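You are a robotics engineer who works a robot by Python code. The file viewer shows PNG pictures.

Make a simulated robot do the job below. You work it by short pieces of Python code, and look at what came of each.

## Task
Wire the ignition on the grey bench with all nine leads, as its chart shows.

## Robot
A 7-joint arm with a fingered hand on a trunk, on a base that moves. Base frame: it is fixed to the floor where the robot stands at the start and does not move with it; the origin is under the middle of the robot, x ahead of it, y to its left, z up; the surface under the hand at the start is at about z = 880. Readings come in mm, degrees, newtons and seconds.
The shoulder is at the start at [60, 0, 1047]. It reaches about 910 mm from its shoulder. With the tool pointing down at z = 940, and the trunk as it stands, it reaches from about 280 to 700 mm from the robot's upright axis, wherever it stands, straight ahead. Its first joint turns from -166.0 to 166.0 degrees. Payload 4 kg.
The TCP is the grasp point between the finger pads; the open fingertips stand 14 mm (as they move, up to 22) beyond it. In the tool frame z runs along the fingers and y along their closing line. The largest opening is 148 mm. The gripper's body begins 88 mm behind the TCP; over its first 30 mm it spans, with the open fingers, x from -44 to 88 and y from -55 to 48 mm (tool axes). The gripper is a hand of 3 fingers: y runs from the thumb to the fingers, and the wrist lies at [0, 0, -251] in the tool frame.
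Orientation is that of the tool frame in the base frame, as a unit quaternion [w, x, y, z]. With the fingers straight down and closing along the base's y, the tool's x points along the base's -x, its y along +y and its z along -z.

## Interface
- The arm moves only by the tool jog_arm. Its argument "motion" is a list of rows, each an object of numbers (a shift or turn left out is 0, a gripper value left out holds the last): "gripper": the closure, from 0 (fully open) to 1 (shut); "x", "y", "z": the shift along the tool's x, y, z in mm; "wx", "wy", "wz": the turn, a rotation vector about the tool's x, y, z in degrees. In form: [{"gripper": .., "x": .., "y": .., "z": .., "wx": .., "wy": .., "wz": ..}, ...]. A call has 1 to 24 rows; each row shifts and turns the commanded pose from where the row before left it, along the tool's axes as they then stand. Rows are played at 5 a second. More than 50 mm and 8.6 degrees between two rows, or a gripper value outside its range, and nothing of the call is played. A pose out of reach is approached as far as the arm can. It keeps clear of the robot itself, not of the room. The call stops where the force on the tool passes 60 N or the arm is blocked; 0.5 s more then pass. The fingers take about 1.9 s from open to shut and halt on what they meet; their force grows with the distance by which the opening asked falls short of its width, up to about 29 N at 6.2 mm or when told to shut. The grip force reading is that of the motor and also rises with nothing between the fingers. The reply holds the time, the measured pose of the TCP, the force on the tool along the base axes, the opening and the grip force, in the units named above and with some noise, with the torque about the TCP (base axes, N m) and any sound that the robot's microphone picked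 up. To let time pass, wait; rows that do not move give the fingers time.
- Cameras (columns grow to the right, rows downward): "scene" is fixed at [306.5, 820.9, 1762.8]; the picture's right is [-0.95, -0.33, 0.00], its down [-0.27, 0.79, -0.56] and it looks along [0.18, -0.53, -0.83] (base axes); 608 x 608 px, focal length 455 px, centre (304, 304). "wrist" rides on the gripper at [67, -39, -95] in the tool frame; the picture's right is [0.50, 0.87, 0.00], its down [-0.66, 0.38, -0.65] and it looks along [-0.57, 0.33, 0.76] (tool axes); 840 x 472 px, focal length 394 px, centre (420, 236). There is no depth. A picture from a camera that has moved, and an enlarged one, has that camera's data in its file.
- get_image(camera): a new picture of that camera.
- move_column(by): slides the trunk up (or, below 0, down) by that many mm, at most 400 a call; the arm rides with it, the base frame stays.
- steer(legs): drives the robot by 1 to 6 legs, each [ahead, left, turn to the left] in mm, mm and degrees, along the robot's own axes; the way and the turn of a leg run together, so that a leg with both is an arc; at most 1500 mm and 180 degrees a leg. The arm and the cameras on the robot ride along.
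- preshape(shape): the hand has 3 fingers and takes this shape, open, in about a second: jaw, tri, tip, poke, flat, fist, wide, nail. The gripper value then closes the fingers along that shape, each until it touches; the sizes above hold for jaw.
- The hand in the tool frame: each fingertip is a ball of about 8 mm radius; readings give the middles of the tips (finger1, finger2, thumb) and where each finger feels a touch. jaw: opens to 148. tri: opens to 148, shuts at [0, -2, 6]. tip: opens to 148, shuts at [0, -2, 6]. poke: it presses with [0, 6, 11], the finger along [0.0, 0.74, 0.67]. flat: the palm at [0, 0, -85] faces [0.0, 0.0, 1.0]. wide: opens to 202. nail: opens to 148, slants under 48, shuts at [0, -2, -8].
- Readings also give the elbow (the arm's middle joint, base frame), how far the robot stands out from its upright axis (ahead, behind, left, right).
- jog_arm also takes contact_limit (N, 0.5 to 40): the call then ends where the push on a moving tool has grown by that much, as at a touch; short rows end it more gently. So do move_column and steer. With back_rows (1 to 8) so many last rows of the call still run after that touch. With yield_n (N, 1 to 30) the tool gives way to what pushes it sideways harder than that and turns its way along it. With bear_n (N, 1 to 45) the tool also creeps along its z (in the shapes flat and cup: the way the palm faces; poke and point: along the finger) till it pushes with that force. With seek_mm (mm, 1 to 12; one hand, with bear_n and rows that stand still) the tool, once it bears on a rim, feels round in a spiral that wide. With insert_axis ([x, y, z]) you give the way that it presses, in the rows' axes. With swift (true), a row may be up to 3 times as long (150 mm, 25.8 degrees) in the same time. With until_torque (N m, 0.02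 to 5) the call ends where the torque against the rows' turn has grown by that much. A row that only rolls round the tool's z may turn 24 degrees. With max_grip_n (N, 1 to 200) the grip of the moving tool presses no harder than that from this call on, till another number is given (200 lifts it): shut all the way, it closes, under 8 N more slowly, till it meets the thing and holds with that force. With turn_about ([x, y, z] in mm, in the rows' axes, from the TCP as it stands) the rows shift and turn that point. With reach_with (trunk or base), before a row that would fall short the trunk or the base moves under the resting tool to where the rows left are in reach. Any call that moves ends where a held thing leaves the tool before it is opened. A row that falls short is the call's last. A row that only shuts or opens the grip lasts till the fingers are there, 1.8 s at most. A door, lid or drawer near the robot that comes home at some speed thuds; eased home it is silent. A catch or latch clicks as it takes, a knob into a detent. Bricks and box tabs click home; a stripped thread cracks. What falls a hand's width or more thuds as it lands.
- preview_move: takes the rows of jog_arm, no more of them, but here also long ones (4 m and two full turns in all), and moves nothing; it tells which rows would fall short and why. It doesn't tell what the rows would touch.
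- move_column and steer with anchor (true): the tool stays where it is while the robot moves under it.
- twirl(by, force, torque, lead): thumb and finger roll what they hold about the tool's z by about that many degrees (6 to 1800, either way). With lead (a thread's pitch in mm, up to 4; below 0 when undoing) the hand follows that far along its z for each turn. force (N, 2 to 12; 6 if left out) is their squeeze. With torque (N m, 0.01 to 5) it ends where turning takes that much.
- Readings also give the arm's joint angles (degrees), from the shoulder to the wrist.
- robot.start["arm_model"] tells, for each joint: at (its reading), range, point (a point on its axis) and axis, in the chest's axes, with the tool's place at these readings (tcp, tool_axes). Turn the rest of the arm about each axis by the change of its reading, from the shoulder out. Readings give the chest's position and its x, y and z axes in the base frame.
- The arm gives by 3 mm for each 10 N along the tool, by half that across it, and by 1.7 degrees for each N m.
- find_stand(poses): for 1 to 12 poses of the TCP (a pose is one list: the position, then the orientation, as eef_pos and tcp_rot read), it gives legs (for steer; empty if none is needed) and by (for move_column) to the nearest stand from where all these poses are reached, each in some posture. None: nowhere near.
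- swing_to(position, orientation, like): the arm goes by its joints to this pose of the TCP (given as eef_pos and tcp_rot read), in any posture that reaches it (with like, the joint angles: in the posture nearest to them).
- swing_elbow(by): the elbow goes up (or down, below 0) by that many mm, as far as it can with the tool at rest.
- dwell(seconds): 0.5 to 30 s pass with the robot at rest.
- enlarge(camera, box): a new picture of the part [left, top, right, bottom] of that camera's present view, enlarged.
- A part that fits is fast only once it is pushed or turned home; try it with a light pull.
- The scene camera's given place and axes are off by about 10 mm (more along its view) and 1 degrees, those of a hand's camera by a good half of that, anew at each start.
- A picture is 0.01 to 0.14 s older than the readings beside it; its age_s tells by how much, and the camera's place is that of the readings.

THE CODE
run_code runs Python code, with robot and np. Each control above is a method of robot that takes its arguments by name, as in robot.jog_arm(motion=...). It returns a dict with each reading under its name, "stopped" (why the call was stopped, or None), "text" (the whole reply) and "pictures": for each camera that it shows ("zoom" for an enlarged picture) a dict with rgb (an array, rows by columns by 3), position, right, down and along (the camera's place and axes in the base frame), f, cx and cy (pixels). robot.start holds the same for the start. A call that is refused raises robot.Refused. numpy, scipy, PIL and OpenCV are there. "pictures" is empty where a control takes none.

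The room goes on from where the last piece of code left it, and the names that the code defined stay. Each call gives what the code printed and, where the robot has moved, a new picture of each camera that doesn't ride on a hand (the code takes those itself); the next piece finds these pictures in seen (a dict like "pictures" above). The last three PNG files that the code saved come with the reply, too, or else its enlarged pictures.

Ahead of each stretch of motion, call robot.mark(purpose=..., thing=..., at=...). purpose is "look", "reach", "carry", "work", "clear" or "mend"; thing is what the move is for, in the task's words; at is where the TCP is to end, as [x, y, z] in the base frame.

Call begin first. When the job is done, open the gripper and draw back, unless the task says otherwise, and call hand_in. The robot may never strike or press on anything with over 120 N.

Request:
begin()

```text
The code runs in /workdir/runs/start0.
clock: 0.0
eef_pos: [349.7, -66.3, 1124.3]
tcp_rot: [0.0, 0.0, 1.0, 0.0]
force: [0.1, -0.1, -0.1]
moment: [0.0, 0.0, -0.01]
gripper_width: 147.8
finger_force: 0.0
shape: jaw
fingertips: [[71.0, 41.2, 5.6], [-71.3, 41.1, 6.2], [0.2, -81.3, 6.8]]
joint angles: [-11.0, -11.8, -19.6, 108.9, -4.0, 82.3, -97.7]
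elbow: [28.8, -18.9, 1382.2]
trunk travel left (down, up): [-482.0, 108.0]
robot x, y, heading: [-1.3, -0.4, -0.0]
stands out: [432.0, 285.0, 340.0, 261.0]
chest position: [0.1, -0.4, 1046.4]
chest axes: [[1.0, 0.0, 0.0], [0.0, 1.0, -0.0001], [0.0, 0.0001, 1.0]]
at 0 s; pictures: scene
```

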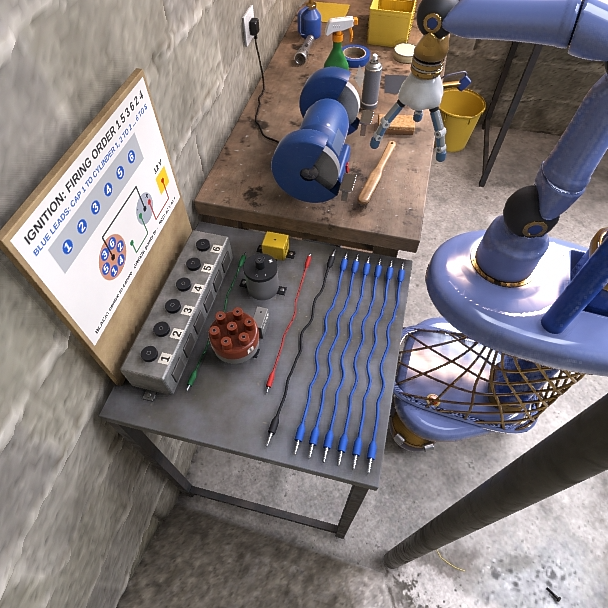

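```python
from PIL import Image
import json
print({k:(v if k not in('pictures','text') else None) for k,v in robot.start.items()})
p=robot.start['pictures']['scene']
print({k:v for k,v in p.items() if k!='rgb'})
for i,b in enumerate([[0,60,200,380],[110,210,310,410],[250,230,420,490]]):
    r=robot.enlarge(camera='scene',box=b)
    z=r['pictures']['zoom']
    print(z['rgb'].shape,{k:v for k,v in z.items() if k!='rgb'})
    Image.fromarray(z['rgb']).save(f'z{i}.png')
```

```text
{'stopped': None, 'text': None, 'clock': 0.0, 'eef_pos': [349.7, -66.3, 1124.3], 'tcp_rot': [0.0, 0.0, 1.0, 0.0], 'force': [0.1, -0.1, -0.1], 'moment': [0.0, 0.0, -0.01], 'gripper_width': 147.8, 'finger_force': 0.0, 'shape': 'jaw', 'fingertips': [[71.0, 41.2, 5.6], [-71.3, 41.1, 6.2], [0.2, -81.3, 6.8]], 'joint angles': [-11.0, -11.8, -19.6, 108.9, -4.0, 82.3, -97.7], 'elbow': [28.8, -18.9, 1382.2], 'trunk travel left (down, up)': [-482.0, 108.0], 'robot x, y, heading': [-1.3, -0.4, -0.0], 'stands out': [432.0, 285.0, 340.0, 261.0], 'chest position': [0.1, -0.4, 1046.4], 'chest axes': [[1.0, 0.0, 0.0], [0.0, 1.0, -0.0001], [0.0, 0.0001, 1.0]], 'pictures': None, 'arm_model': {'at': [-10.95, -11.83, -19.58, 108.87, -3.97, 82.3, -97.7], 'range': [[-164.0, 164.0], [-84.0, 118.0], [-147.0, 147.0], [2.0, 147.0], [-164.0, 164.0], [-115.0, 115.0], [-172.0, 172.0]], 'point': [[60.0, 0.0, -161.7], [60.0, -0.1, 0.2], [39.7, -4.0, 99.0], [27.7, -18.8, 336.7], [133.8, -35.7, 358.9], [349.8, -64.9, 329.5], [349.8, -64.9, 259.5]], 'axis': [[0.0, 0.0001, -1.0], [-0.19, 0.9818, 0.0001], [-0.2012, -0.039, 0.9788], [0.143, 0.9873, 0.0687], [0.982, -0.1329, -0.1339], [0.1341, 0.991, 0.0001], [0.0, 0.0, -1.0]], 'slides': [False, False, False, False, False, False, False], 'tcp': [349.8, -64.9, 78.8], 'tool_axes': [[-1.0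, 0.0, 0.0], [0.0, 1.0, 0.0], [0.0, 0.0, -1.0]]}}
{'position': array([ 306.5,  820.9, 1762.8]), 'right': array([-0.9456, -0.3254,  0.    ]), 'down': array([-0.2703,  0.7854, -0.5568]), 'along': array([ 0.1812, -0.5265, -0.8307]), 'f': 455.1, 'cx': 304.0, 'cy': 304.0, 'age_s': 0.11}
(608, 608, 3) {'position': array([ 306.5,  820.9, 1762.8]), 'right': array([-0.9456, -0.3254,  0.    ]), 'down': array([-0.2703,  0.7854, -0.5568]), 'along': array([ 0.1812, -0.5265, -0.8307]), 'f': 864.7, 'cx': 577.6, 'cy': 463.6, 'age_s': 0.11}
(608, 608, 3) {'position': array([ 306.5,  820.9, 1762.8]), 'right': array([-0.9456, -0.3254,  0.    ]), 'down': array([-0.2703,  0.7854, -0.5568]), 'along': array([ 0.1812, -0.5265, -0.8307]), 'f': 1383.6, 'cx': 589.8, 'cy': 285.8, 'age_s': 0.11}
(608, 608, 3) {'position': array([ 306.5,  820.9, 1762.8]), 'right': array([-0.9456, -0.3254,  0.    ]), 'down': array([-0.2703,  0.7854, -0.5568]), 'along': array([ 0.1812, -0.5265, -0.8307]), 'f': 1064.3, 'cx': 231.5, 'cy': 173.0, 'age_s': 0.11}
at 0 s; pictures: z0.png, z1.png, z2.png
```

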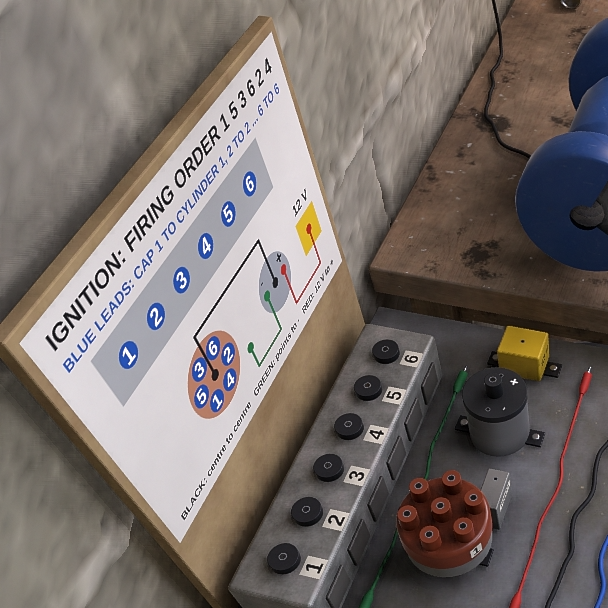

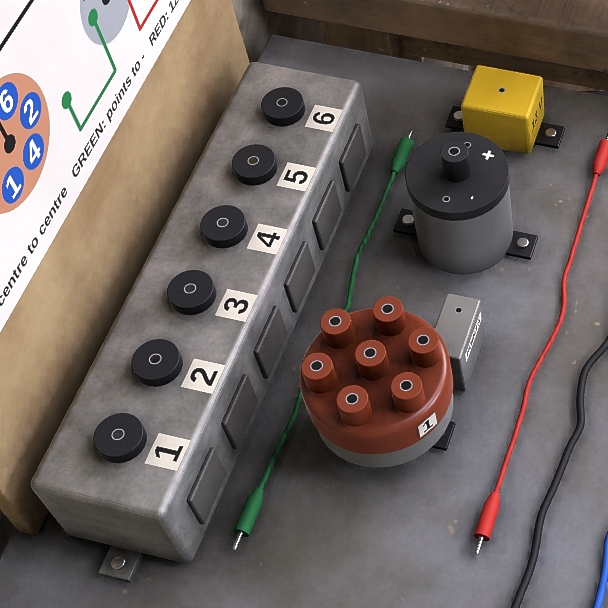

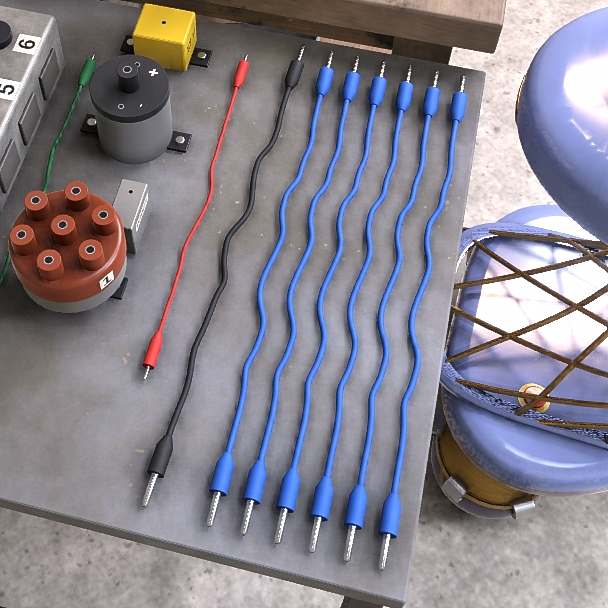

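```python
for i,b in enumerate([[70,160,190,310],[195,285,285,375],[225,220,315,310]]):
    r=robot.enlarge(camera='scene',box=b)
    z=r['pictures']['zoom']
    print(z['rgb'].shape,{k:v for k,v in z.items() if k!='rgb'})
    Image.fromarray(z['rgb']).save(f'z{i}.png')
```

```text
(608, 608, 3) {'position': array([ 306.5,  820.9, 1762.8]), 'right': array([-0.9456, -0.3254,  0.    ]), 'down': array([-0.2703,  0.7854, -0.5568]), 'along': array([ 0.1812, -0.5265, -0.8307]), 'f': 1844.8, 'cx': 1009.3, 'cy': 583.7, 'age_s': 0.11}
(608, 608, 3) {'position': array([ 306.5,  820.9, 1762.8]), 'right': array([-0.9456, -0.3254,  0.    ]), 'down': array([-0.2703,  0.7854, -0.5568]), 'along': array([ 0.1812, -0.5265, -0.8307]), 'f': 3074.7, 'cx': 736.4, 'cy': 128.4, 'age_s': 0.11}
(608, 608, 3) {'position': array([ 306.5,  820.9, 1762.8]), 'right': array([-0.9456, -0.3254,  0.    ]), 'down': array([-0.2703,  0.7854, -0.5568]), 'along': array([ 0.1812, -0.5265, -0.8307]), 'f': 3074.7, 'cx': 533.7, 'cy': 567.5, 'age_s': 0.11}
at 0 s; pictures: z0.png, z1.png, z2.png
```

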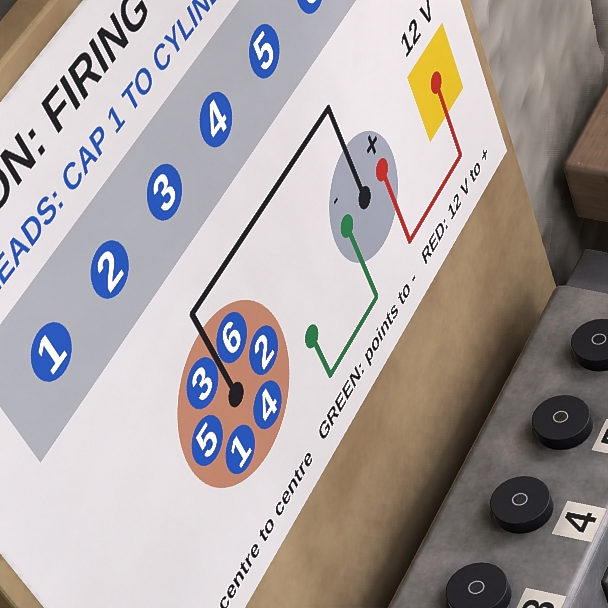

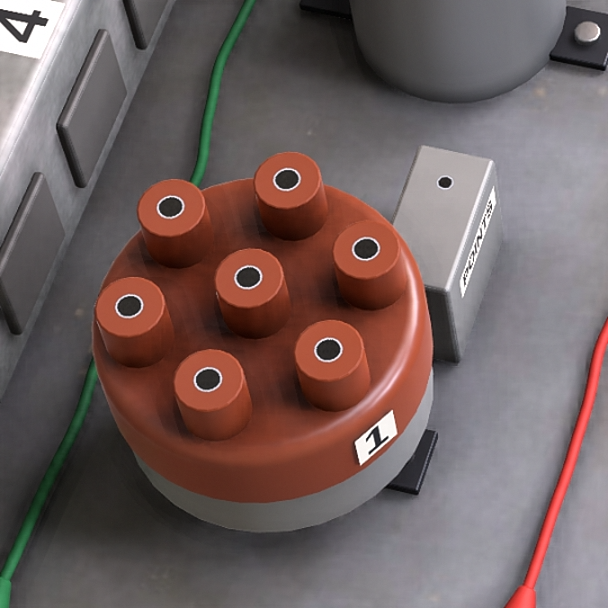

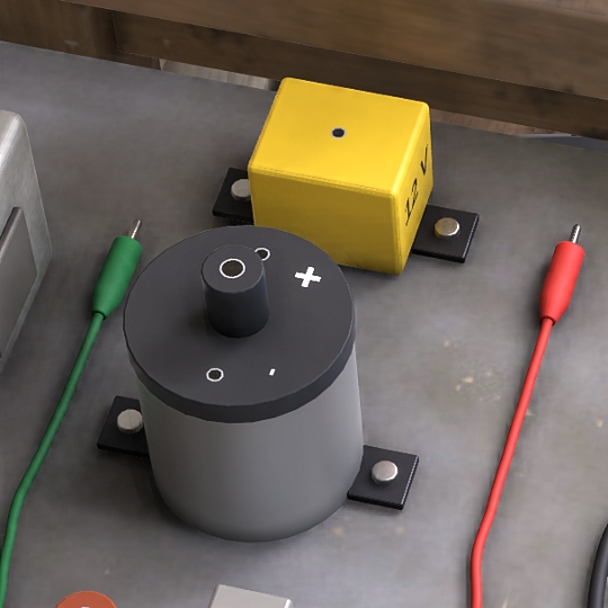

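```python
r=robot.get_image(camera='wrist')
print(r['text'])
z=r['pictures']['wrist']
print(z['rgb'].shape,{k:v for k,v in z.items() if k!='rgb'})
Image.fromarray(z['rgb']).save('w0.png')
w0=z
```

```text
taken
(472, 840, 3) {'position': array([ 281.8, -102.1, 1219.8]), 'right': array([-0.5001,  0.8659, -0.0018]), 'down': array([0.6549, 0.3795, 0.6535]), 'along': array([ 0.5667,  0.3257, -0.7568]), 'f': 393.8, 'cx': 420.0, 'cy': 236.0, 'age_s': 0.115}
at 0 s; pictures: w0.png
```

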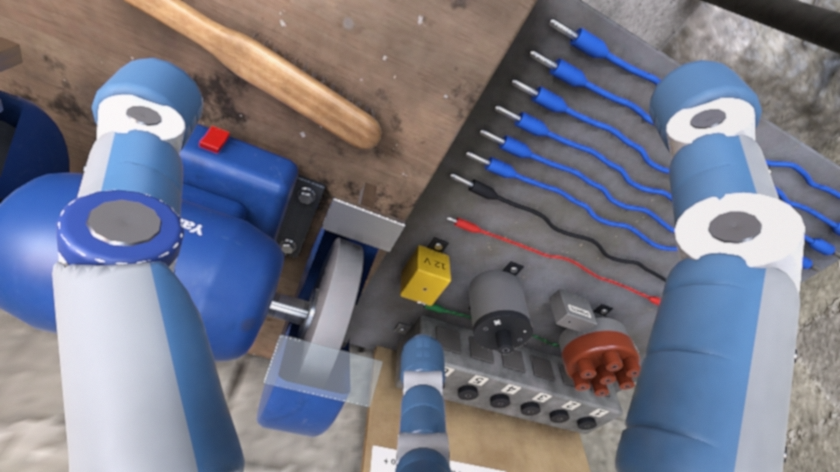

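```python
from scipy.spatial.transform import Rotation as Rot
import cv2
def ray(p,u,v):
    d=np.array(p['along'])+np.array(p['right'])*(u-p['cx'])/p['f']+np.array(p['down'])*(v-p['cy'])/p['f']
    return np.array(p['position'],float),d/np.linalg.norm(d)
def proj(p,X):
    d=np.array(X,float)-p['position']
    z=d@p['along']
    return np.array([p['cx']+p['f']*(d@p['right'])/z,p['cy']+p['f']*(d@p['down'])/z])
def onz(p,u,v,z):
    o,d=ray(p,u,v); return o+d*(z-o[2])/d[2]
def tri(rays):
    A=np.zeros((3,3));b=np.zeros(3)
    for o,d in rays:
        M=np.eye(3)-np.outer(d,d);A+=M;b+=M@o
    X=np.linalg.solve(A,b)
    return X,[float(np.linalg.norm(np.cross(X-o,d))) for o,d in rays]
def zoom(cam,box,name=None):
    z=robot.enlarge(camera=cam,box=box)['pictures']['zoom']
    if name: Image.fromarray(z['rgb']).save(name)
    return z
np.set_printoptions(precision=1,suppress=True)
S0=robot.start['pictures']['scene']
a=zoom('wrist',[400,0,680,240],'a.png')
b=zoom('wrist',[390,220,660,450],'b.png')
c=zoom('scene',[290,235,415,300],'c.png')
for q in (a,b,c): print(q['rgb'].shape,q['f'],q['cx'],q['cy'])
```

```text
(472, 840, 3) 774.5 184.0 464.1
(472, 840, 3) 808.2 204.5 32.8
(608, 608, 3) 2213.8 68.1 481.5
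at 0 s; pictures: a.png, b.png, c.png
```

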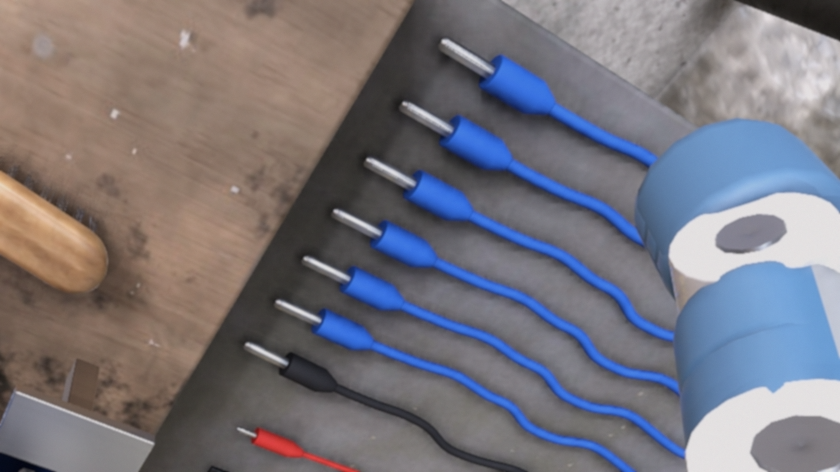

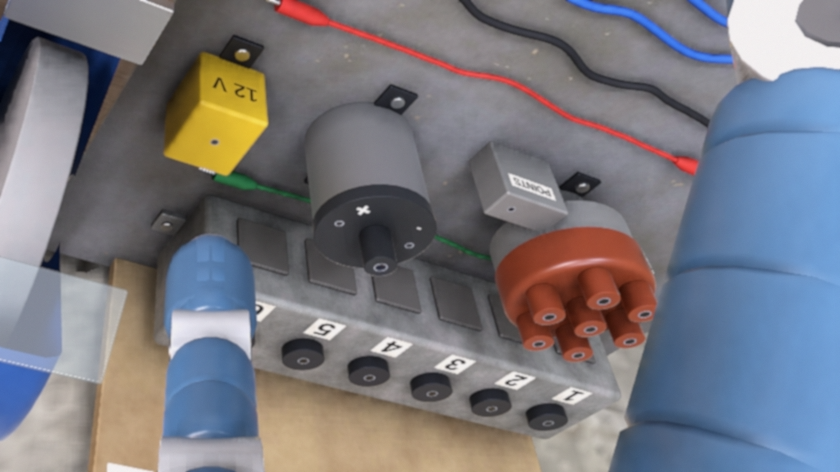

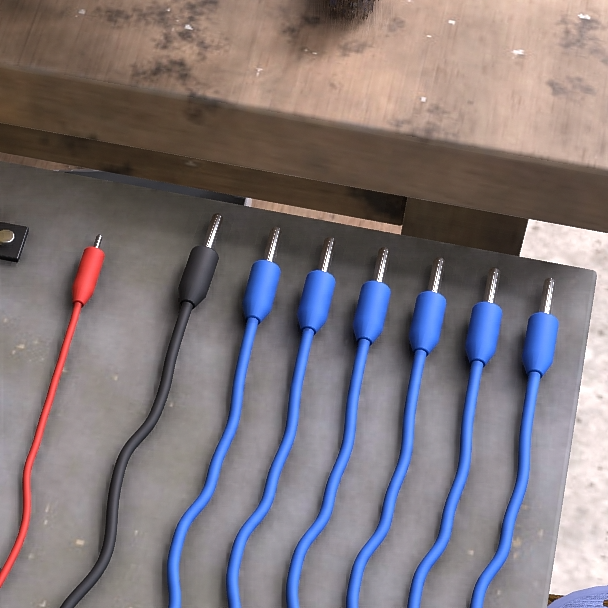

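```python
cap=zoom('scene',[195,285,285,375]); coil=zoom('scene',[225,220,315,310]); mid=zoom('scene',[110,210,310,410]); lead=zoom('scene',[250,230,420,490])
pairs={
'b1':((a,441,43),(c,550,279)),
'b2':((a,401,105),(c,496,270)),
'b3':((a,365,162),(c,440,259)),
'b4':((a,333,213),(c,385,249)),
'b5':((a,303,260),(c,331,239)),
'b6':((a,276,303),(c,277,229)),
'bk':((a,245,346),(c,218,215)),
'rd':((a,237,430),(c,99,236)),
'12V':((b,214.5,142),(coil,338,132)),
'plus':((b,339.5,223.5),(coil,262,254)),
'minus':((b,409.5,245),(coil,215,374)),
'coilc':((b,380.5,267),(coil,232,268)),
'pts':((b,511.5,209),(cap,445,182)),
'capc':((b,590,330),(cap,248,277)),
'cap1':((b,603,301),(cap,328,349)),
'cap4':((b,549,317),(cap,366,248)),
'cap2':((b,538,344),(cap,287,179)),
'cap6':((b,578,355),(cap,170,206)),
'cap3':((b,631,341),(cap,129,306)),
'cap5':((b,645,314),(cap,208,379)),
'cy5':((b,303,360),(mid,253,160)),
'cy4':((b,369,377),(mid,222,223)),
'cy3':((b,432,393),(mid,190,289)),
'cy2':((b,491,408),(mid,155,359)),
'cy1':((b,548,423),(mid,118,435)),
}
P0={}
for k,(p1,p2) in pairs.items():
    X,e=tri([ray(*p1),ray(*p2)]);P0[k]=X;print(k,X,np.round(e,1))
```

```text
b1 [301.7  34.4 846. ] [4.9 4.9]
b2 [330.3  36.7 844.3] [4.9 4.9]
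b3 [359.7  38.9 843.5] [5.6 5.6]
b4 [388.8  41.4 842.3] [6.3 6.3]
b5 [418.   43.7 841.1] [6.6 6.6]
b6 [447.2  46.1 839.9] [7.1 7.1]
bk [480.2  46.8 838.7] [7.6 7.6]
rd [538.2  78.5 833.5] [7.7 7.7]
12V [628.7  98.3 874.1] [8.7 8.7]
plus [621.6 188.5 908.4] [7.7 7.7]
minus [617.4 243.2 908. ] [7.4 7.4]
coilc [620.1 215.8 932.6] [7.7 7.7]
pts [581.7 314.2 873.8] [6.3 6.3]
capc [611.3 397.9 926.9] [5.4 5.4]
cap1 [589.2 401.9 909.3] [0.9 0.9]
cap4 [598.5 363.5 920.4] [10.9 10.9]
cap2 [619.8 360.4 936.6] [3.5 3.5]
cap6 [632.  394.  942.8] [12.5 12.5]
cap3 [621.7 431.3 934.6] [22.2 22.2]
cap5 [600.1 435.9 917.6] [16.2 16.2]
cy5 [772.4 263.2 914.7] [7.8 7.8]
cy4 [768.  324.7 914.2] [6.9 6.9]
cy3 [762.7 385.8 914.2] [6.3 6.3]
cy2 [758.3 446.6 913.9] [5.8 5.8]
cy1 [753.4 508.2 914. ] [4.9 4.9]
at 0 s; pictures: 013_zoom.png, 014_zoom.png, 015_zoom.png
```

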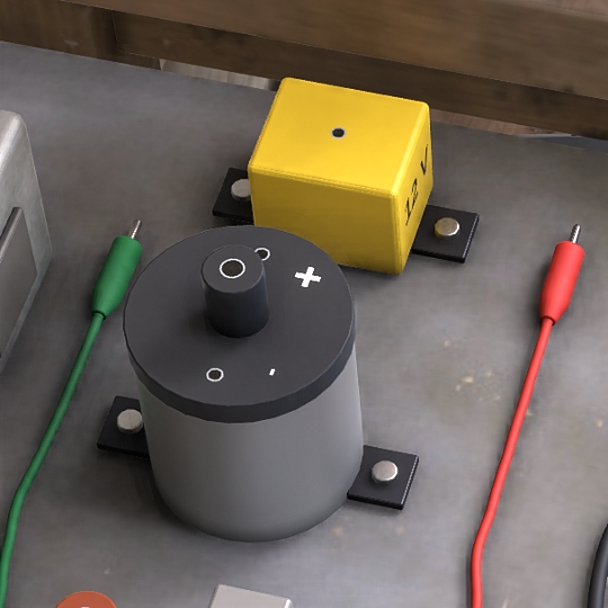

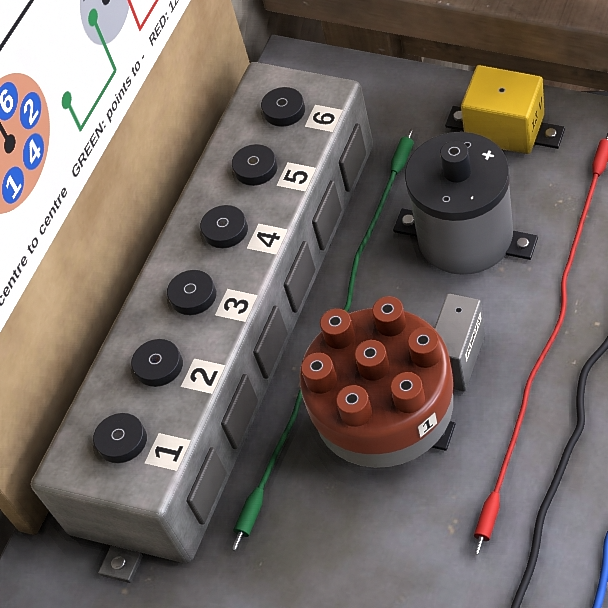

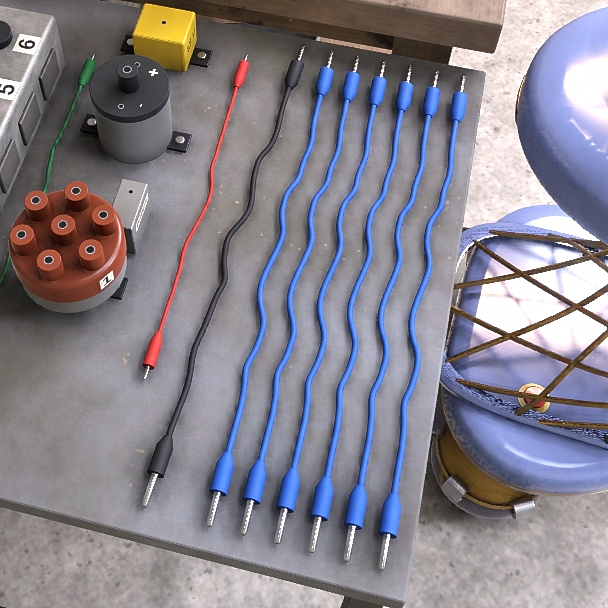

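```python
for n,(u,v,z) in {'pole foot':(393,562,0),'leg':(345,532,0),'leg2':(187,492,0),'wheel':(412,440,40),'corner near-left':(377,488,833),'corner near-right':(412,258,833),'far-left':(101,416,833),'disc':(427,275,880),'disc2':(500,350,880),'disc3':(580,372,880),'wood corner':(418,243,880),'wood2':(196,206,880),'board top l':(3,237,1250),'board top r':(140,69,1250)}.items():
    print(n,onz(S0,u,v,z))
print(proj(S0,[0,0,0]),proj(S0,[60,0,1047]),proj(S0,[60,0,885]))
zoom('scene',[370,200,608,480],'a.png')
zoom('scene',[260,400,390,490],'b.png')
zoom('scene',[370,0,608,260],'c.png')
```

```text
pole foot [ 65.1 598.1   0. ]
leg [243.9 563.    0. ]
leg2 [826.1 624.1   0. ]
wheel [ 92.3 183.3  40. ]
corner near-left [236.3 590.9 833. ]
corner near-right [287.4   0.7 833. ]
far-left [821.9 640.2 833. ]
disc [243.1  83.2 880. ]
disc2 [ 54.3 236.4 880. ]
disc3 [-111.4  235.   880. ]
wood corner [283.8 -11.9 880. ]
wood2 [882.5  52.9 880. ]
board top l [ 886.2  528.5 1250. ]
board top r [ 931.    51.7 1250. ]
[441.7 407.7] [535.8 220.8] [507.9 267.6]
at 0 s; pictures: a.png, b.png, c.png
```

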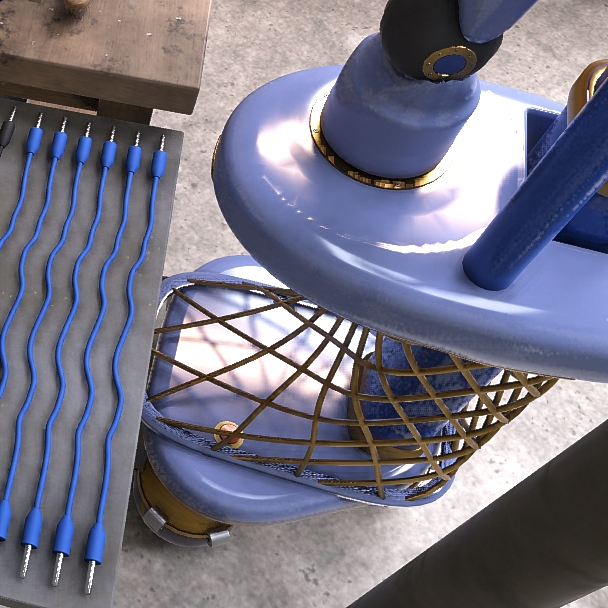

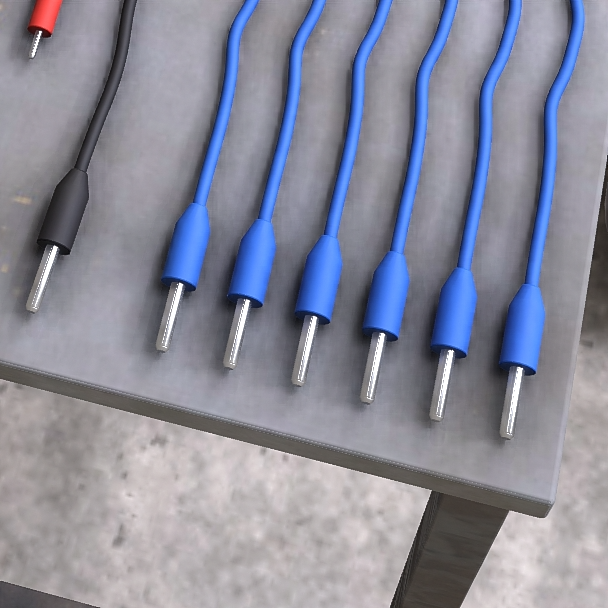

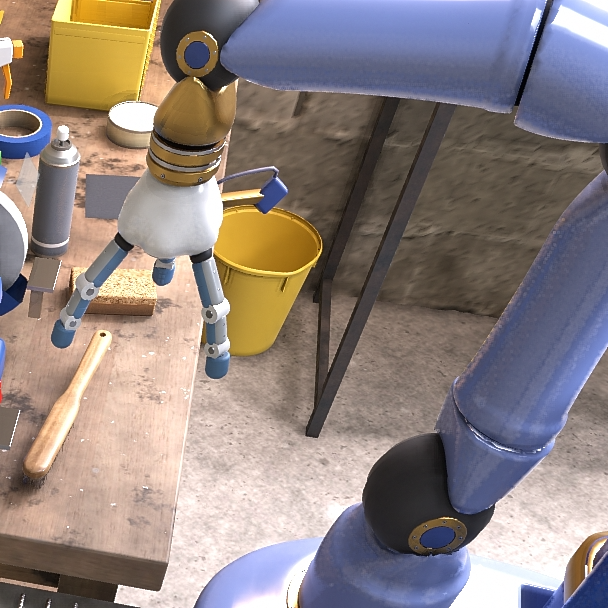

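```python
import time,pickle
def mosaic(cam,k,box=None):
    W,H=(840,472) if cam=='wrist' else (608,608)
    base=robot.get_image(camera=cam)['pictures'][cam]
    if box is None: box=[0,0,W,H]
    tw,th=W/k,H/k
    nx=int(np.ceil((box[2]-box[0])/tw-1e-6));ny=int(np.ceil((box[3]-box[1])/th-1e-6))
    x0=min(box[0],W-nx*tw);y0=min(box[1],H-ny*th)
    out=np.zeros((ny*H,nx*W,3),np.uint8)
    m=dict(base);m['f']=base['f']*k;m['cx']=(base['cx']-x0)*k;m['cy']=(base['cy']-y0)*k
    for j in range(ny):
        for i in range(nx):
            z=robot.enlarge(camera=cam,box=[x0+i*tw,y0+j*th,x0+(i+1)*tw,y0+(j+1)*th])['pictures']['zoom']
            ex=(m['cx']-i*W-z['cx'],m['cy']-j*H-z['cy'],z['f']/m['f'])
            if abs(ex[0])>.3 or abs(ex[1])>.3 or abs(ex[2]-1)>1e-3: print('tile off',ex)
            out[j*H:(j+1)*H,i*W:(i+1)*W]=z['rgb']
    m['rgb']=out
    return m
t=time.time()
MS=mosaic('scene',4,[0,40,456,496]);print(time.time()-t,MS['rgb'].shape)
MW0=mosaic('wrist',4);print(time.time()-t,MW0['rgb'].shape)
st0=robot.start
src=(np.float32([[272,31],[341,266],[179,541],[20,345]])-[577.6,463.6])/864.7*MS['f']+[MS['cx'],MS['cy']]
H=cv2.getPerspectiveTransform(np.float32(src),np.float32([[900,0],[900,640],[0,640],[0,0]]))
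Image.fromarray(cv2.warpPerspective(MS['rgb'],H,(900,640),flags=cv2.INTER_CUBIC)).save('chart.png')
Image.fromarray(MW0['rgb'][800:1888,1400:2800]).save('a.png')
```

```text
10.960592985153198 (1824, 1824, 3)
27.78732180595398 (1888, 3360, 3)
at 0 s; pictures: chart.png, a.png
```

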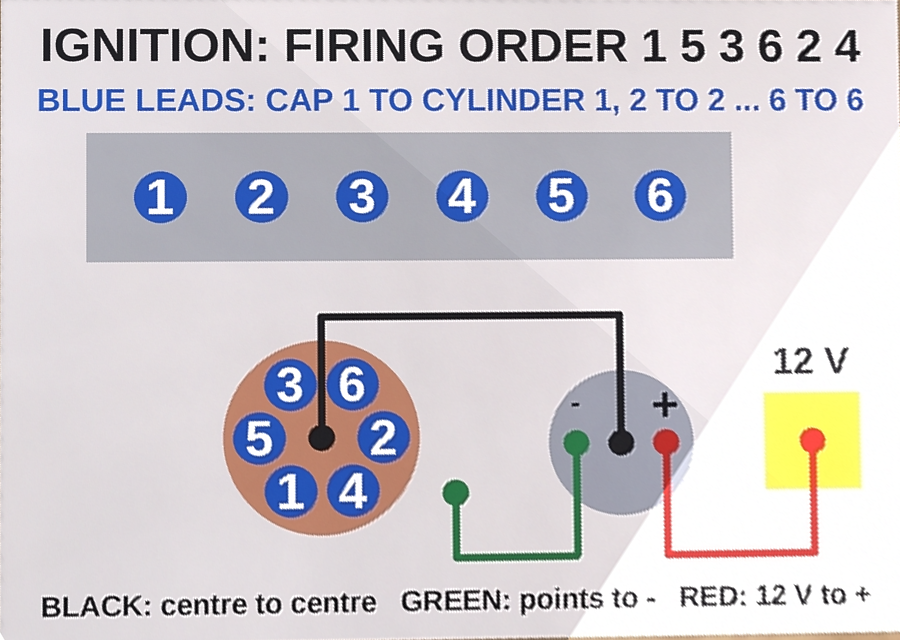

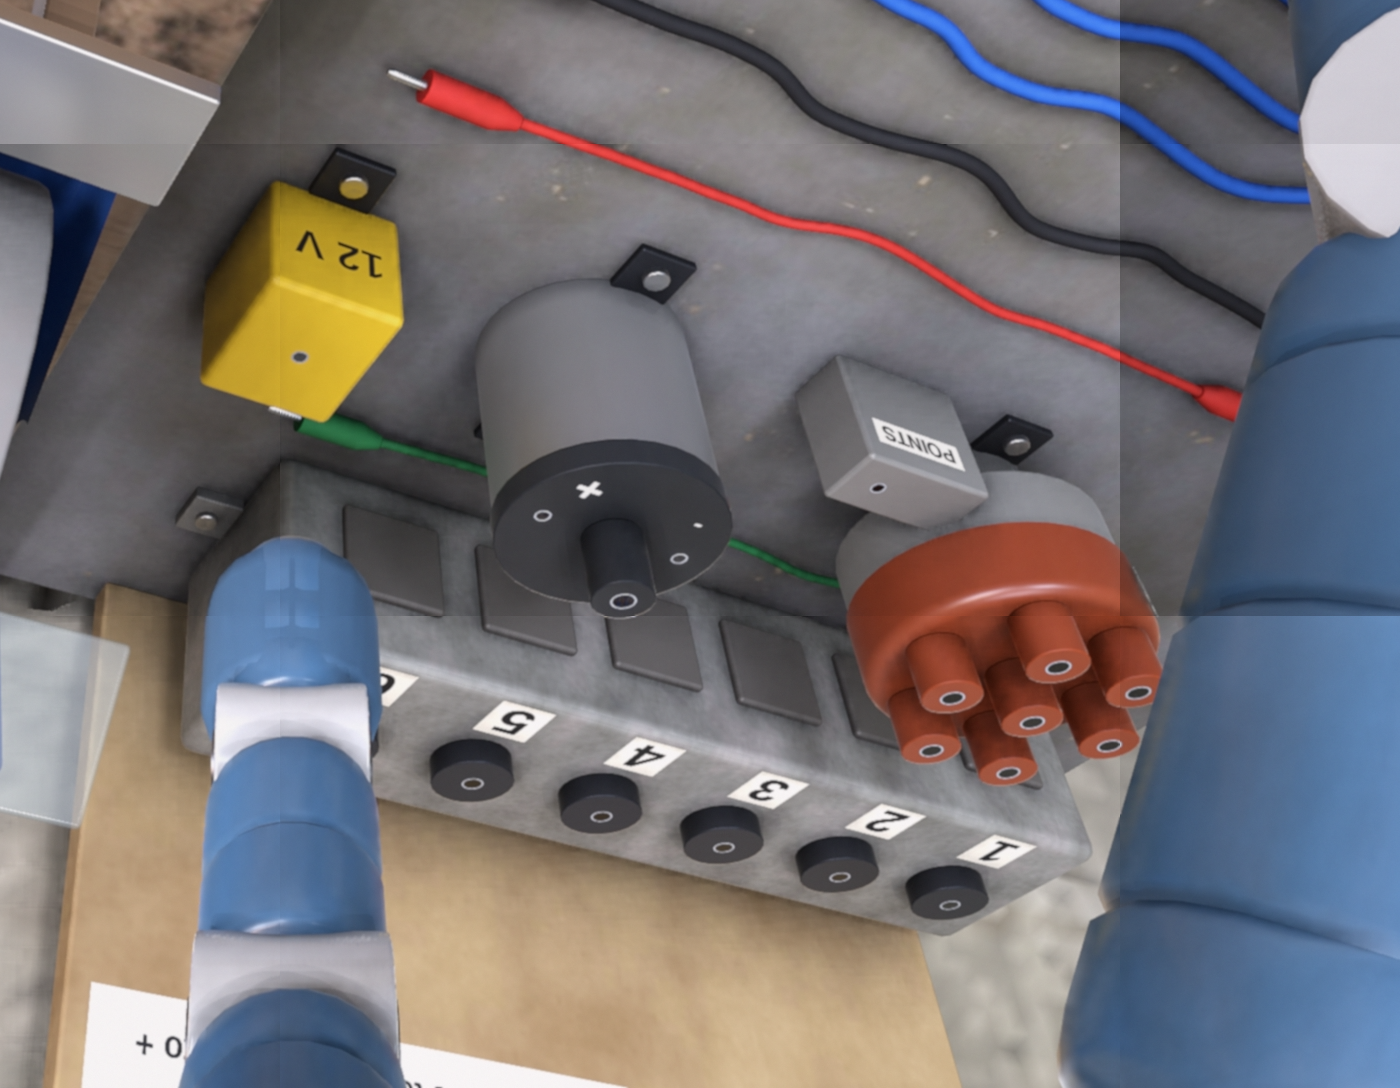

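```python
from scipy import ndimage, optimize
def projN(p,X):
    d=np.asarray(X,float)-p['position'];z=d@p['along']
    return np.stack([p['cx']+p['f']*(d@p['right'])/z,p['cy']+p['f']*(d@p['down'])/z],-1)
def samp(img,uv):
    return ndimage.map_coordinates(img,[uv[...,1]-.5,uv[...,0]-.5],order=1,mode='nearest')
def ring(p,uv,z,rr=(1.6,4.2),sr=3.0):
    # find a bright ring lying level near pixel uv; gives pixel, radius, score
    X=onz(p,uv[0],uv[1],z);g=p['rgb'].astype(np.float32).min(2)
    s=.1;n=int((sr+rr[1]+1.5)/s);ax=np.arange(-n,n+1)*s
    G=np.stack(list(np.meshgrid(ax,ax))+[np.zeros((2*n+1,2*n+1))],-1)+X
    T=samp(g,projN(p,G)).astype(np.float32);best=None
    m=int((rr[1]+1.5)/s);k=np.arange(-m,m+1)*s;R=np.hypot(*np.meshgrid(k,k))
    for r in np.arange(rr[0],rr[1]+.01,.1):
        t=np.exp(-((R-r)/.35)**2);t/=t.sum();t2=np.exp(-((R-r)/.9)**2);t2/=t2.sum()
        c=cv2.matchTemplate(T,(t-t2).astype(np.float32),cv2.TM_CCORR)
        j,i=np.unravel_index(c.argmax(),c.shape)
        if best is None or c[j,i]>best[0]: best=(c[j,i],r,ax[i+m],ax[j+m])
    return proj(p,X+[best[2],best[3],0]),best[1],best[0]
def conv(p,uv,q): return np.array([(uv[0]-p['cx'])/p['f']*q['f']+q['cx'],(uv[1]-p['cy'])/p['f']*q['f']+q['cy']])
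wpx={'12V':(299,357),'plus':(542,515),'minus':(679,559),'coilc':(623,601),'pts':(878,488),'capc':(1031,722),'cap4':(1057,667),'cap2':(952,698),'cap6':(930,750),'cap3':(1008,772),'cap5':(1109,745),'cap1':(1137,692),'cy5':(472,783),'cy4':(601,816),'cy3':(723,847),'cy2':(839,876),'cy1':(949,904)}
Z0={k:(P0[k][2] if not k.startswith('cap') else 927) for k in wpx};Z0['cy6']=914
OBS=[]  # (camera, view, name, normalised u, v)
def nrm(p,uv): return np.array([(uv[0]-p['cx'])/p['f'],(uv[1]-p['cy'])/p['f']])
spx={k:conv(pairs[k][1][0],pairs[k][1][1:],MS) for k in wpx};spx['cy6']=conv(mid,(282,102),MS)
VIEWS=[dict(p={k:v for k,v in MW0.items() if k!='rgb'},pos=np.array(st0['eef_pos']),q=np.array(st0['tcp_rot']))]
for k in spx:
    us,r1,s1=ring(MS,spx[k],Z0[k]);OBS.append(('s',0,k,nrm(MS,us)))
    if k in wpx:
        uw,r2,s2=ring(MW0,np.array(wpx[k])+[1400,800],Z0[k]);OBS.append(('w',0,k,nrm(MW0,uw)))
        X,e=tri([ray(MS,*us),ray(MW0,*uw)]);P0[k]=X
        print(k,X,np.round(e,1),round(r1,1),round(s1),round(r2,1),round(s2),us-spx[k],uw-np.array(wpx[k])-[1400,800])
P0['cy6']=2*P0['cy5']-P0['cy4']
AM=st0['arm_model']
def fk(q,chest):
    R=np.eye(3);t=np.zeros(3);pts=[]
    for i in range(7):
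        p=np.array(AM['point'][i]);pts.append(R@p+t+chest)
        Ri=Rot.from_rotvec(np.array(AM['axis'][i])/np.linalg.norm(AM['axis'][i])*np.radians(q[i]-AM['at'][i])).as_matrix()
        t=t+R@(p-Ri@p);R=R@Ri
    return R@np.array(AM['tcp'])+t+chest,R@np.array(AM['tool_axes']).T,pts
print(fk(st0['joint angles'],np.array(st0['chest position']))[:2])
```

```text
12V [628.5  98.5 874.2] [8.5 8.5] 2.8 16 2.6 17 [0.3 0.4] [1.  0.2]
plus [621.6 188.4 908.4] [7.6 7.6] 2.5 28 2.5 26 [0.2 0. ] [1.  0.8]
minus [617.5 243.4 908.1] [7.1 7.1] 2.6 48 2.6 24 [-0.1  0.5] [ 0.5 -0.2]
coilc [619.9 216.  932.8] [7.5 7.5] 4.1 47 3.9 26 [0.2 0.3] [0.6 0.5]
pts [581.8 314.3 874. ] [6. 6.] 2.6 27 2.6 13 [0.1 0.3] [0.1 0.3]
capc [611.  398.  926.9] [5.6 5.6] 4.1 50 4.0 20 [0.2 0.1] [1.6 0.8]
cap4 [579.7 376.3 927.4] [5.6 5.6] 4.0 49 4.0 22 [-0.1  0.6] [1.5 0.8]
cap2 [613.8 360.7 927.1] [5.9 5.9] 4.1 48 4.0 21 [0.  0.4] [0.4 0.6]
cap6 [645.1 382.3 926.5] [5.9 5.9] 4.0 49 4.0 18 [0.4 0.7] [1.6 1. ]
cap3 [642.4 419.7 926.3] [5.5 5.5] 4.0 48 4.0 18 [0.2 0.1] [0.5 1.2]
cap5 [608.2 435.5 926.6] [5.1 5.1] 4.0 50 4.0 19 [0.  0.4] [0.5 1. ]
cap1 [576.9 413.8 927.2] [5.2 5.2] 4.1 51 3.9 20 [0.2 0.5] [1.5 1.1]
cy5 [772.1 263.5 915.2] [7.3 7.3] 4.0 45 3.9 17 [0.4 0.8] [0.5 0.8]
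cy4 [767.3 324.6 915.1] [6.8 6.8] 4.0 46 4.0 16 [ 0.9 -0.6] [0.5 0.7]
cy3 [762.5 385.7 915. ] [6.3 6.3] 4.1 50 4.0 15 [ 0.1 -0.7] [0.8 0.8]
cy2 [757.9 446.9 914.8] [5.7 5.7] 4.0 50 4.0 13 [ 0.3 -0.1] [0.9 1.4]
cy1 [753.2 508.1 914.6] [5. 5.] 4.1 52 4.0 12 [ 0.1 -0.7] [1.3 1.4]
(array([ 349.8,  -65.2, 1124.9]), array([[-1., -0., -0.],
       [-0.,  1., -0.],
       [ 0., -0., -1.]]))
at 0 s; pictures: none, as the robot has not moved
```

```python
from PIL import ImageDraw
def ortho(p,xr,yr,z,s=2.0,grid=50,name=None,marks=None):
    # top view as seen from the robot: +x up, +y left ; s px per mm
    xs=np.arange(xr[1],xr[0],-1/s);ys=np.arange(yr[1],yr[0],-1/s)
    Y,X=np.meshgrid(ys,xs);uv=projN(p,np.stack([X,Y,np.full_like(X,z)],-1))
    im=cv2.remap(p['rgb'],(uv[...,0]-.5).astype(np.float32),(uv[...,1]-.5).astype(np.float32),cv2.INTER_CUBIC)
    I=Image.fromarray(im);d=ImageDraw.Draw(I)
    if grid:
        for x in range(int(np.ceil(xr[0]/grid)*grid),int(xr[1]),grid):
            v=(xr[1]-x)*s;d.text((2,v-5),str(x),fill=(255,255,0))
            for y in range(int(np.ceil(yr[0]/grid)*grid),int(yr[1]),grid):
                u=(yr[1]-y)*s;d.line([u-3,v,u+3,v],fill=(255,255,0));d.line([u,v-3,u,v+3],fill=(255,255,0))
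        for y in range(int(np.ceil(yr[0]/grid)*grid),int(yr[1]),grid): d.text(((yr[1]-y)*s-8,2),str(y),fill=(255,255,0))
    for m in (marks or []):
        u=(yr[1]-m[1])*s;v=(xr[1]-m[0])*s;d.ellipse([u-2,v-2,u+2,v+2],fill=(255,0,255))
    if name:I.save(name)
    return I
ortho(MS,(230,840),(-20,650),835,1.6,50,'a.png')
ortho(MS,(400,690),(420,600),837,4,20,'b.png')
ortho(MW0,(410,560),(30,150),839,7,10,'c.png')
```

```text
at 0 s; pictures: a.png, b.png, c.png
```

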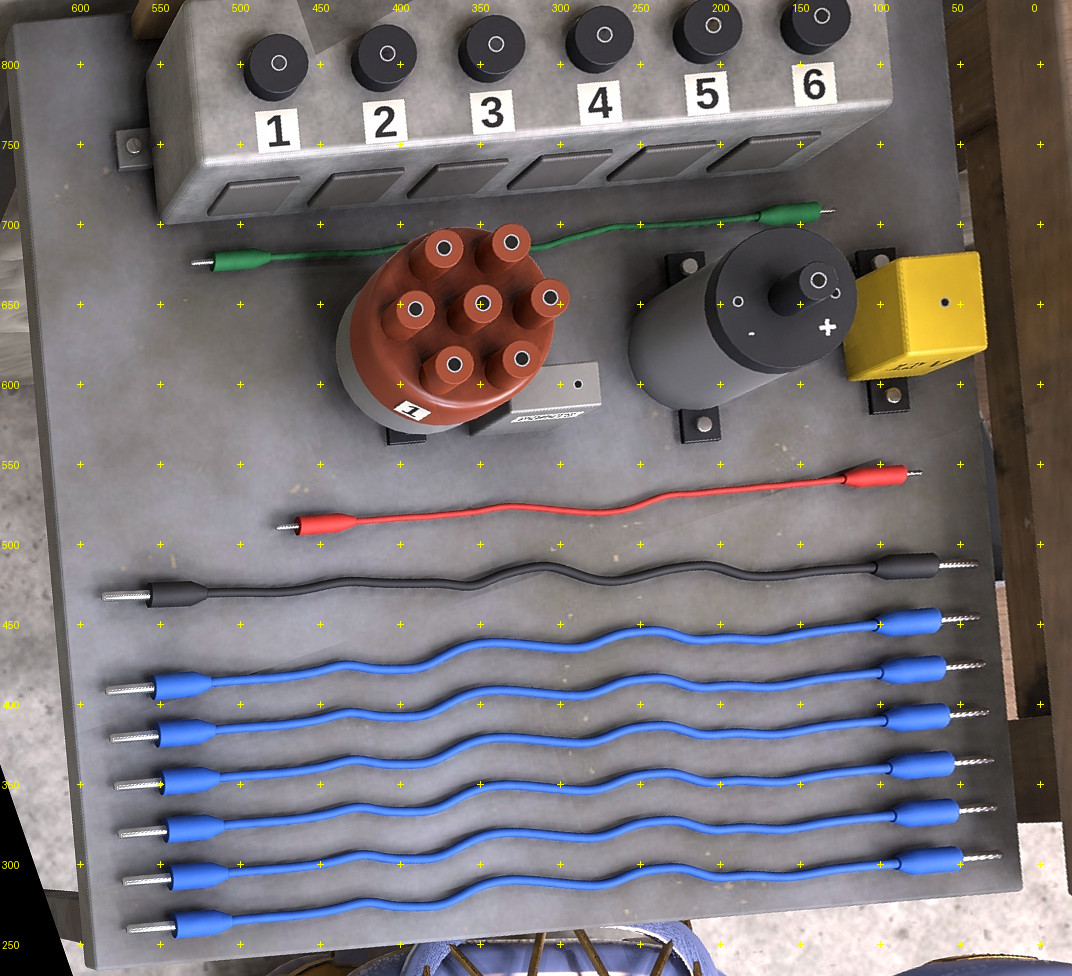

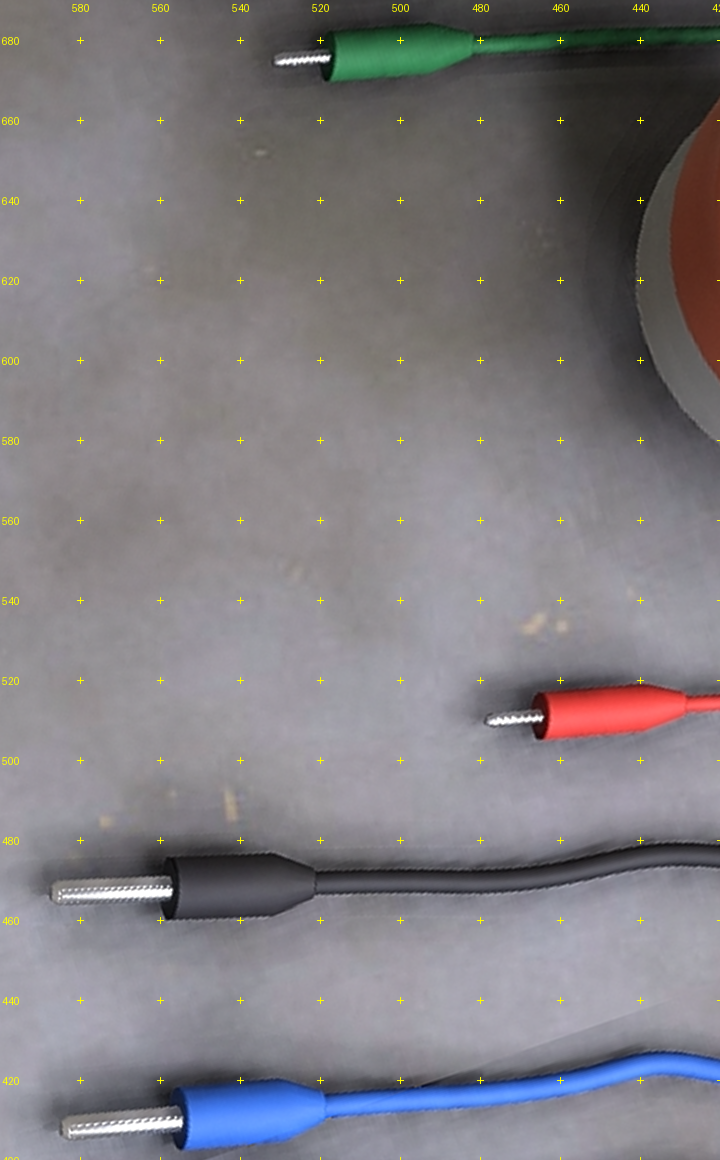

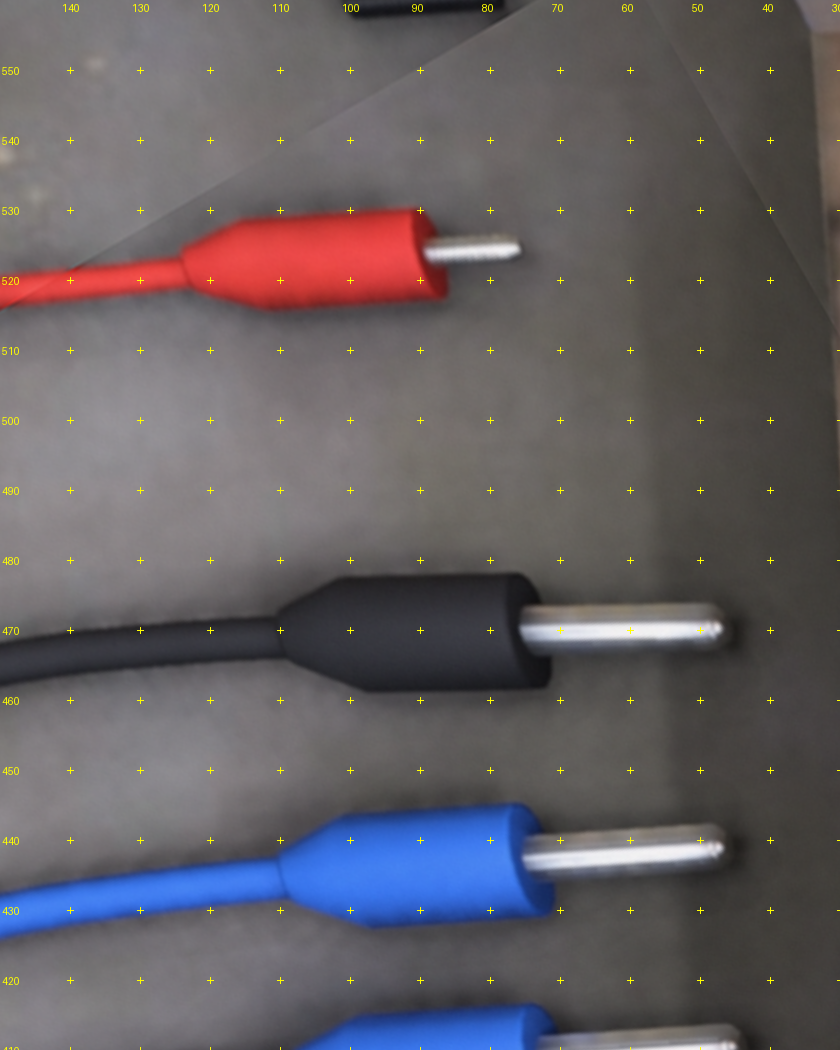

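```python
def unit(v): v=np.array(v,float);return v/np.linalg.norm(v)
def q2R(q): return Rot.from_quat([q[1],q[2],q[3],q[0]]).as_matrix()
def R2q(R): q=Rot.from_matrix(R).as_quat();return [float(q[3]),float(q[0]),float(q[1]),float(q[2])]
def Rz(d): return Rot.from_euler('z',d,degrees=True).as_matrix()
def azv(d): return np.array([np.cos(np.radians(d)),np.sin(np.radians(d)),0.])
UP=np.array([0,0,1.])
TOPROT={'thumb':0,'f1':120,'f2':-120}
def grip_pose(P,a,n,th,top='thumb',r=18.):
    # P: point midway between the two pinching tips; a: plug axis towards the pin; n: side of the third finger
    t=np.radians(th);z=a*np.cos(t)-n*np.sin(t);y=-(a*np.sin(t)+n*np.cos(t));G=np.stack([np.cross(y,z),y,z],1)
    return np.array(P,float)-G@[0,r/2,6],G@Rz(-TOPROT[top])
LIM=np.array(AM['range'])
def ik(p,R,chest,q0,w=.02):
    def f(q):
        a,B,_=fk(q,chest);return np.r_[a-p,Rot.from_matrix(B@R.T).as_rotvec()*300,w*(q-q0)]
    s=optimize.least_squares(f,np.clip(q0,LIM[:,0]+1,LIM[:,1]-1),bounds=(LIM[:,0],LIM[:,1]))
    return s.x,np.linalg.norm(s.fun[:6])
tests={}
for top in('thumb','f1'):
    tests['redfar '+top]=grip_pose([513,443,840],azv(94.5),UP,35,top)
    tests['rednear '+top]=grip_pose([535,110,840],azv(274.5),UP,35,top)
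    tests['b1near '+top]=grip_pose([300,85,840],azv(274.5),UP,35,top)
    tests['b1far '+top]=grip_pose([263,520,840],azv(94.5),UP,35,top)
    tests['plus '+top]=grip_pose(P0['plus']+22*UP,-UP,azv(232),35,top)
    tests['minus '+top]=grip_pose(P0['minus']+22*UP,-UP,azv(139),35,top)
    tests['cy1 '+top]=grip_pose(P0['cy1']+22*UP,-UP,azv(205),35,top)
    tests['cy6 '+top]=grip_pose(P0['cy6']+22*UP,-UP,azv(182),35,top)
    tests['cap3 '+top]=grip_pose(P0['cap3']+22*UP,-UP,azv(200),35,top)
q0=np.array(st0['joint angles'])
for k,(p,R) in tests.items():
    q,e=ik(p,R,np.array([-10,160,1046.]),q0);print(k,np.round(q),round(e,1))
for top in('thumb','f1'):
    print(robot.find_stand(poses=[list(map(float,p))+R2q(R) for k,(p,R) in tests.items() if k.endswith(top)])['text'])
```

```text
redfar thumb [-13.  48.  -5.  98.  75.  62.  39.] 0.0
rednear thumb [-40.  54. -30.  96. -37.  56. -50.] 0.0
b1near thumb [-48.  33. -20. 144. -56.  48. -12.] 0.0
b1far thumb [-29.  32.   6. 142. 116.  50.   5.] 0.0
plus thumb [  6.  33.  -7.  97.  52.  46. -99.] 0.0
minus thumb [-66.  54. -69.  96.  32.  39.  39.] 0.0
cy1 thumb [-34.  60. -20.  45.  23.  42.  -8.] 0.0
cy6 thumb [-19.  49. -27.  70.  34.  32. -19.] 0.0
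cap3 thumb [-45.  35. -28.  94.  34.  22. -21.] 0.0
redfar f1 [ -7.  48.   3.  98.  70.  57. -79.] 0.0
rednear f1 [ -24.   49.   -8.   96.  -54.   65. -159.] 0.0
b1near f1 [ -29.   31.   -0.  144.  -63.   57. -125.] 0.0
b1far f1 [ -40.   32.   -7.  142.  116.   55. -112.] 0.0
plus f1 [  50.   47.   57.   97.  -13.   35. -172.] 0.0
minus f1 [-47.  37. -34.  96. -18.  36. -44.] 0.0
cy1 f1 [ -27.   59.    0.   45.   -2.   41. -117.] 0.0
cy6 f1 [  -4.   46.   -1.   70.   -1.   29. -118.] 0.0
cap3 f1 [ -25.   32.    0.   94.   -8.   20. -108.] 0.0
legs: [[0.0, 225.0, 0.0]]
by: 100.0
legs: [[0.0, 225.0, 0.0]]
by: 100.0
at 0 s; pictures: scene
```

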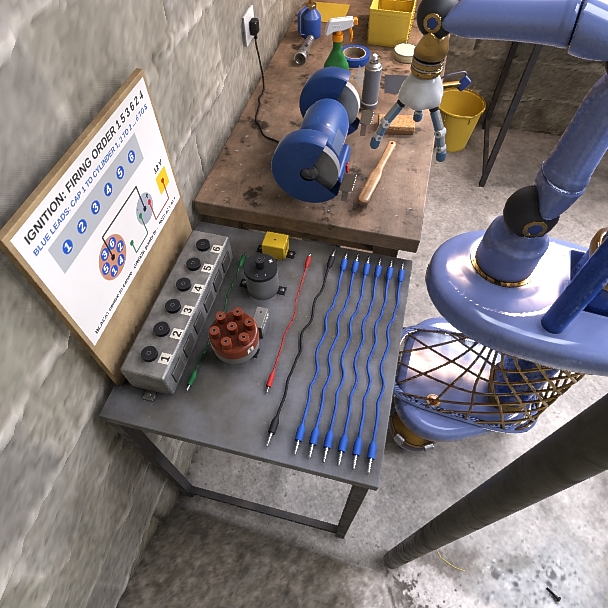

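```python
def crop(m,box,name,sc=1):
    x0,y0,x1,y1=box;I=Image.fromarray(m['rgb'][y0:y1,x0:x1]).resize((int((x1-x0)*sc),int((y1-y0)*sc)),Image.BICUBIC);I.save(name)
crop(MS,[1000,250,1700,950],'a.png')
crop(MW0,[900,650,1800,1750],'b.png',.8)
```

```text
at 0 s; pictures: a.png, b.png
```

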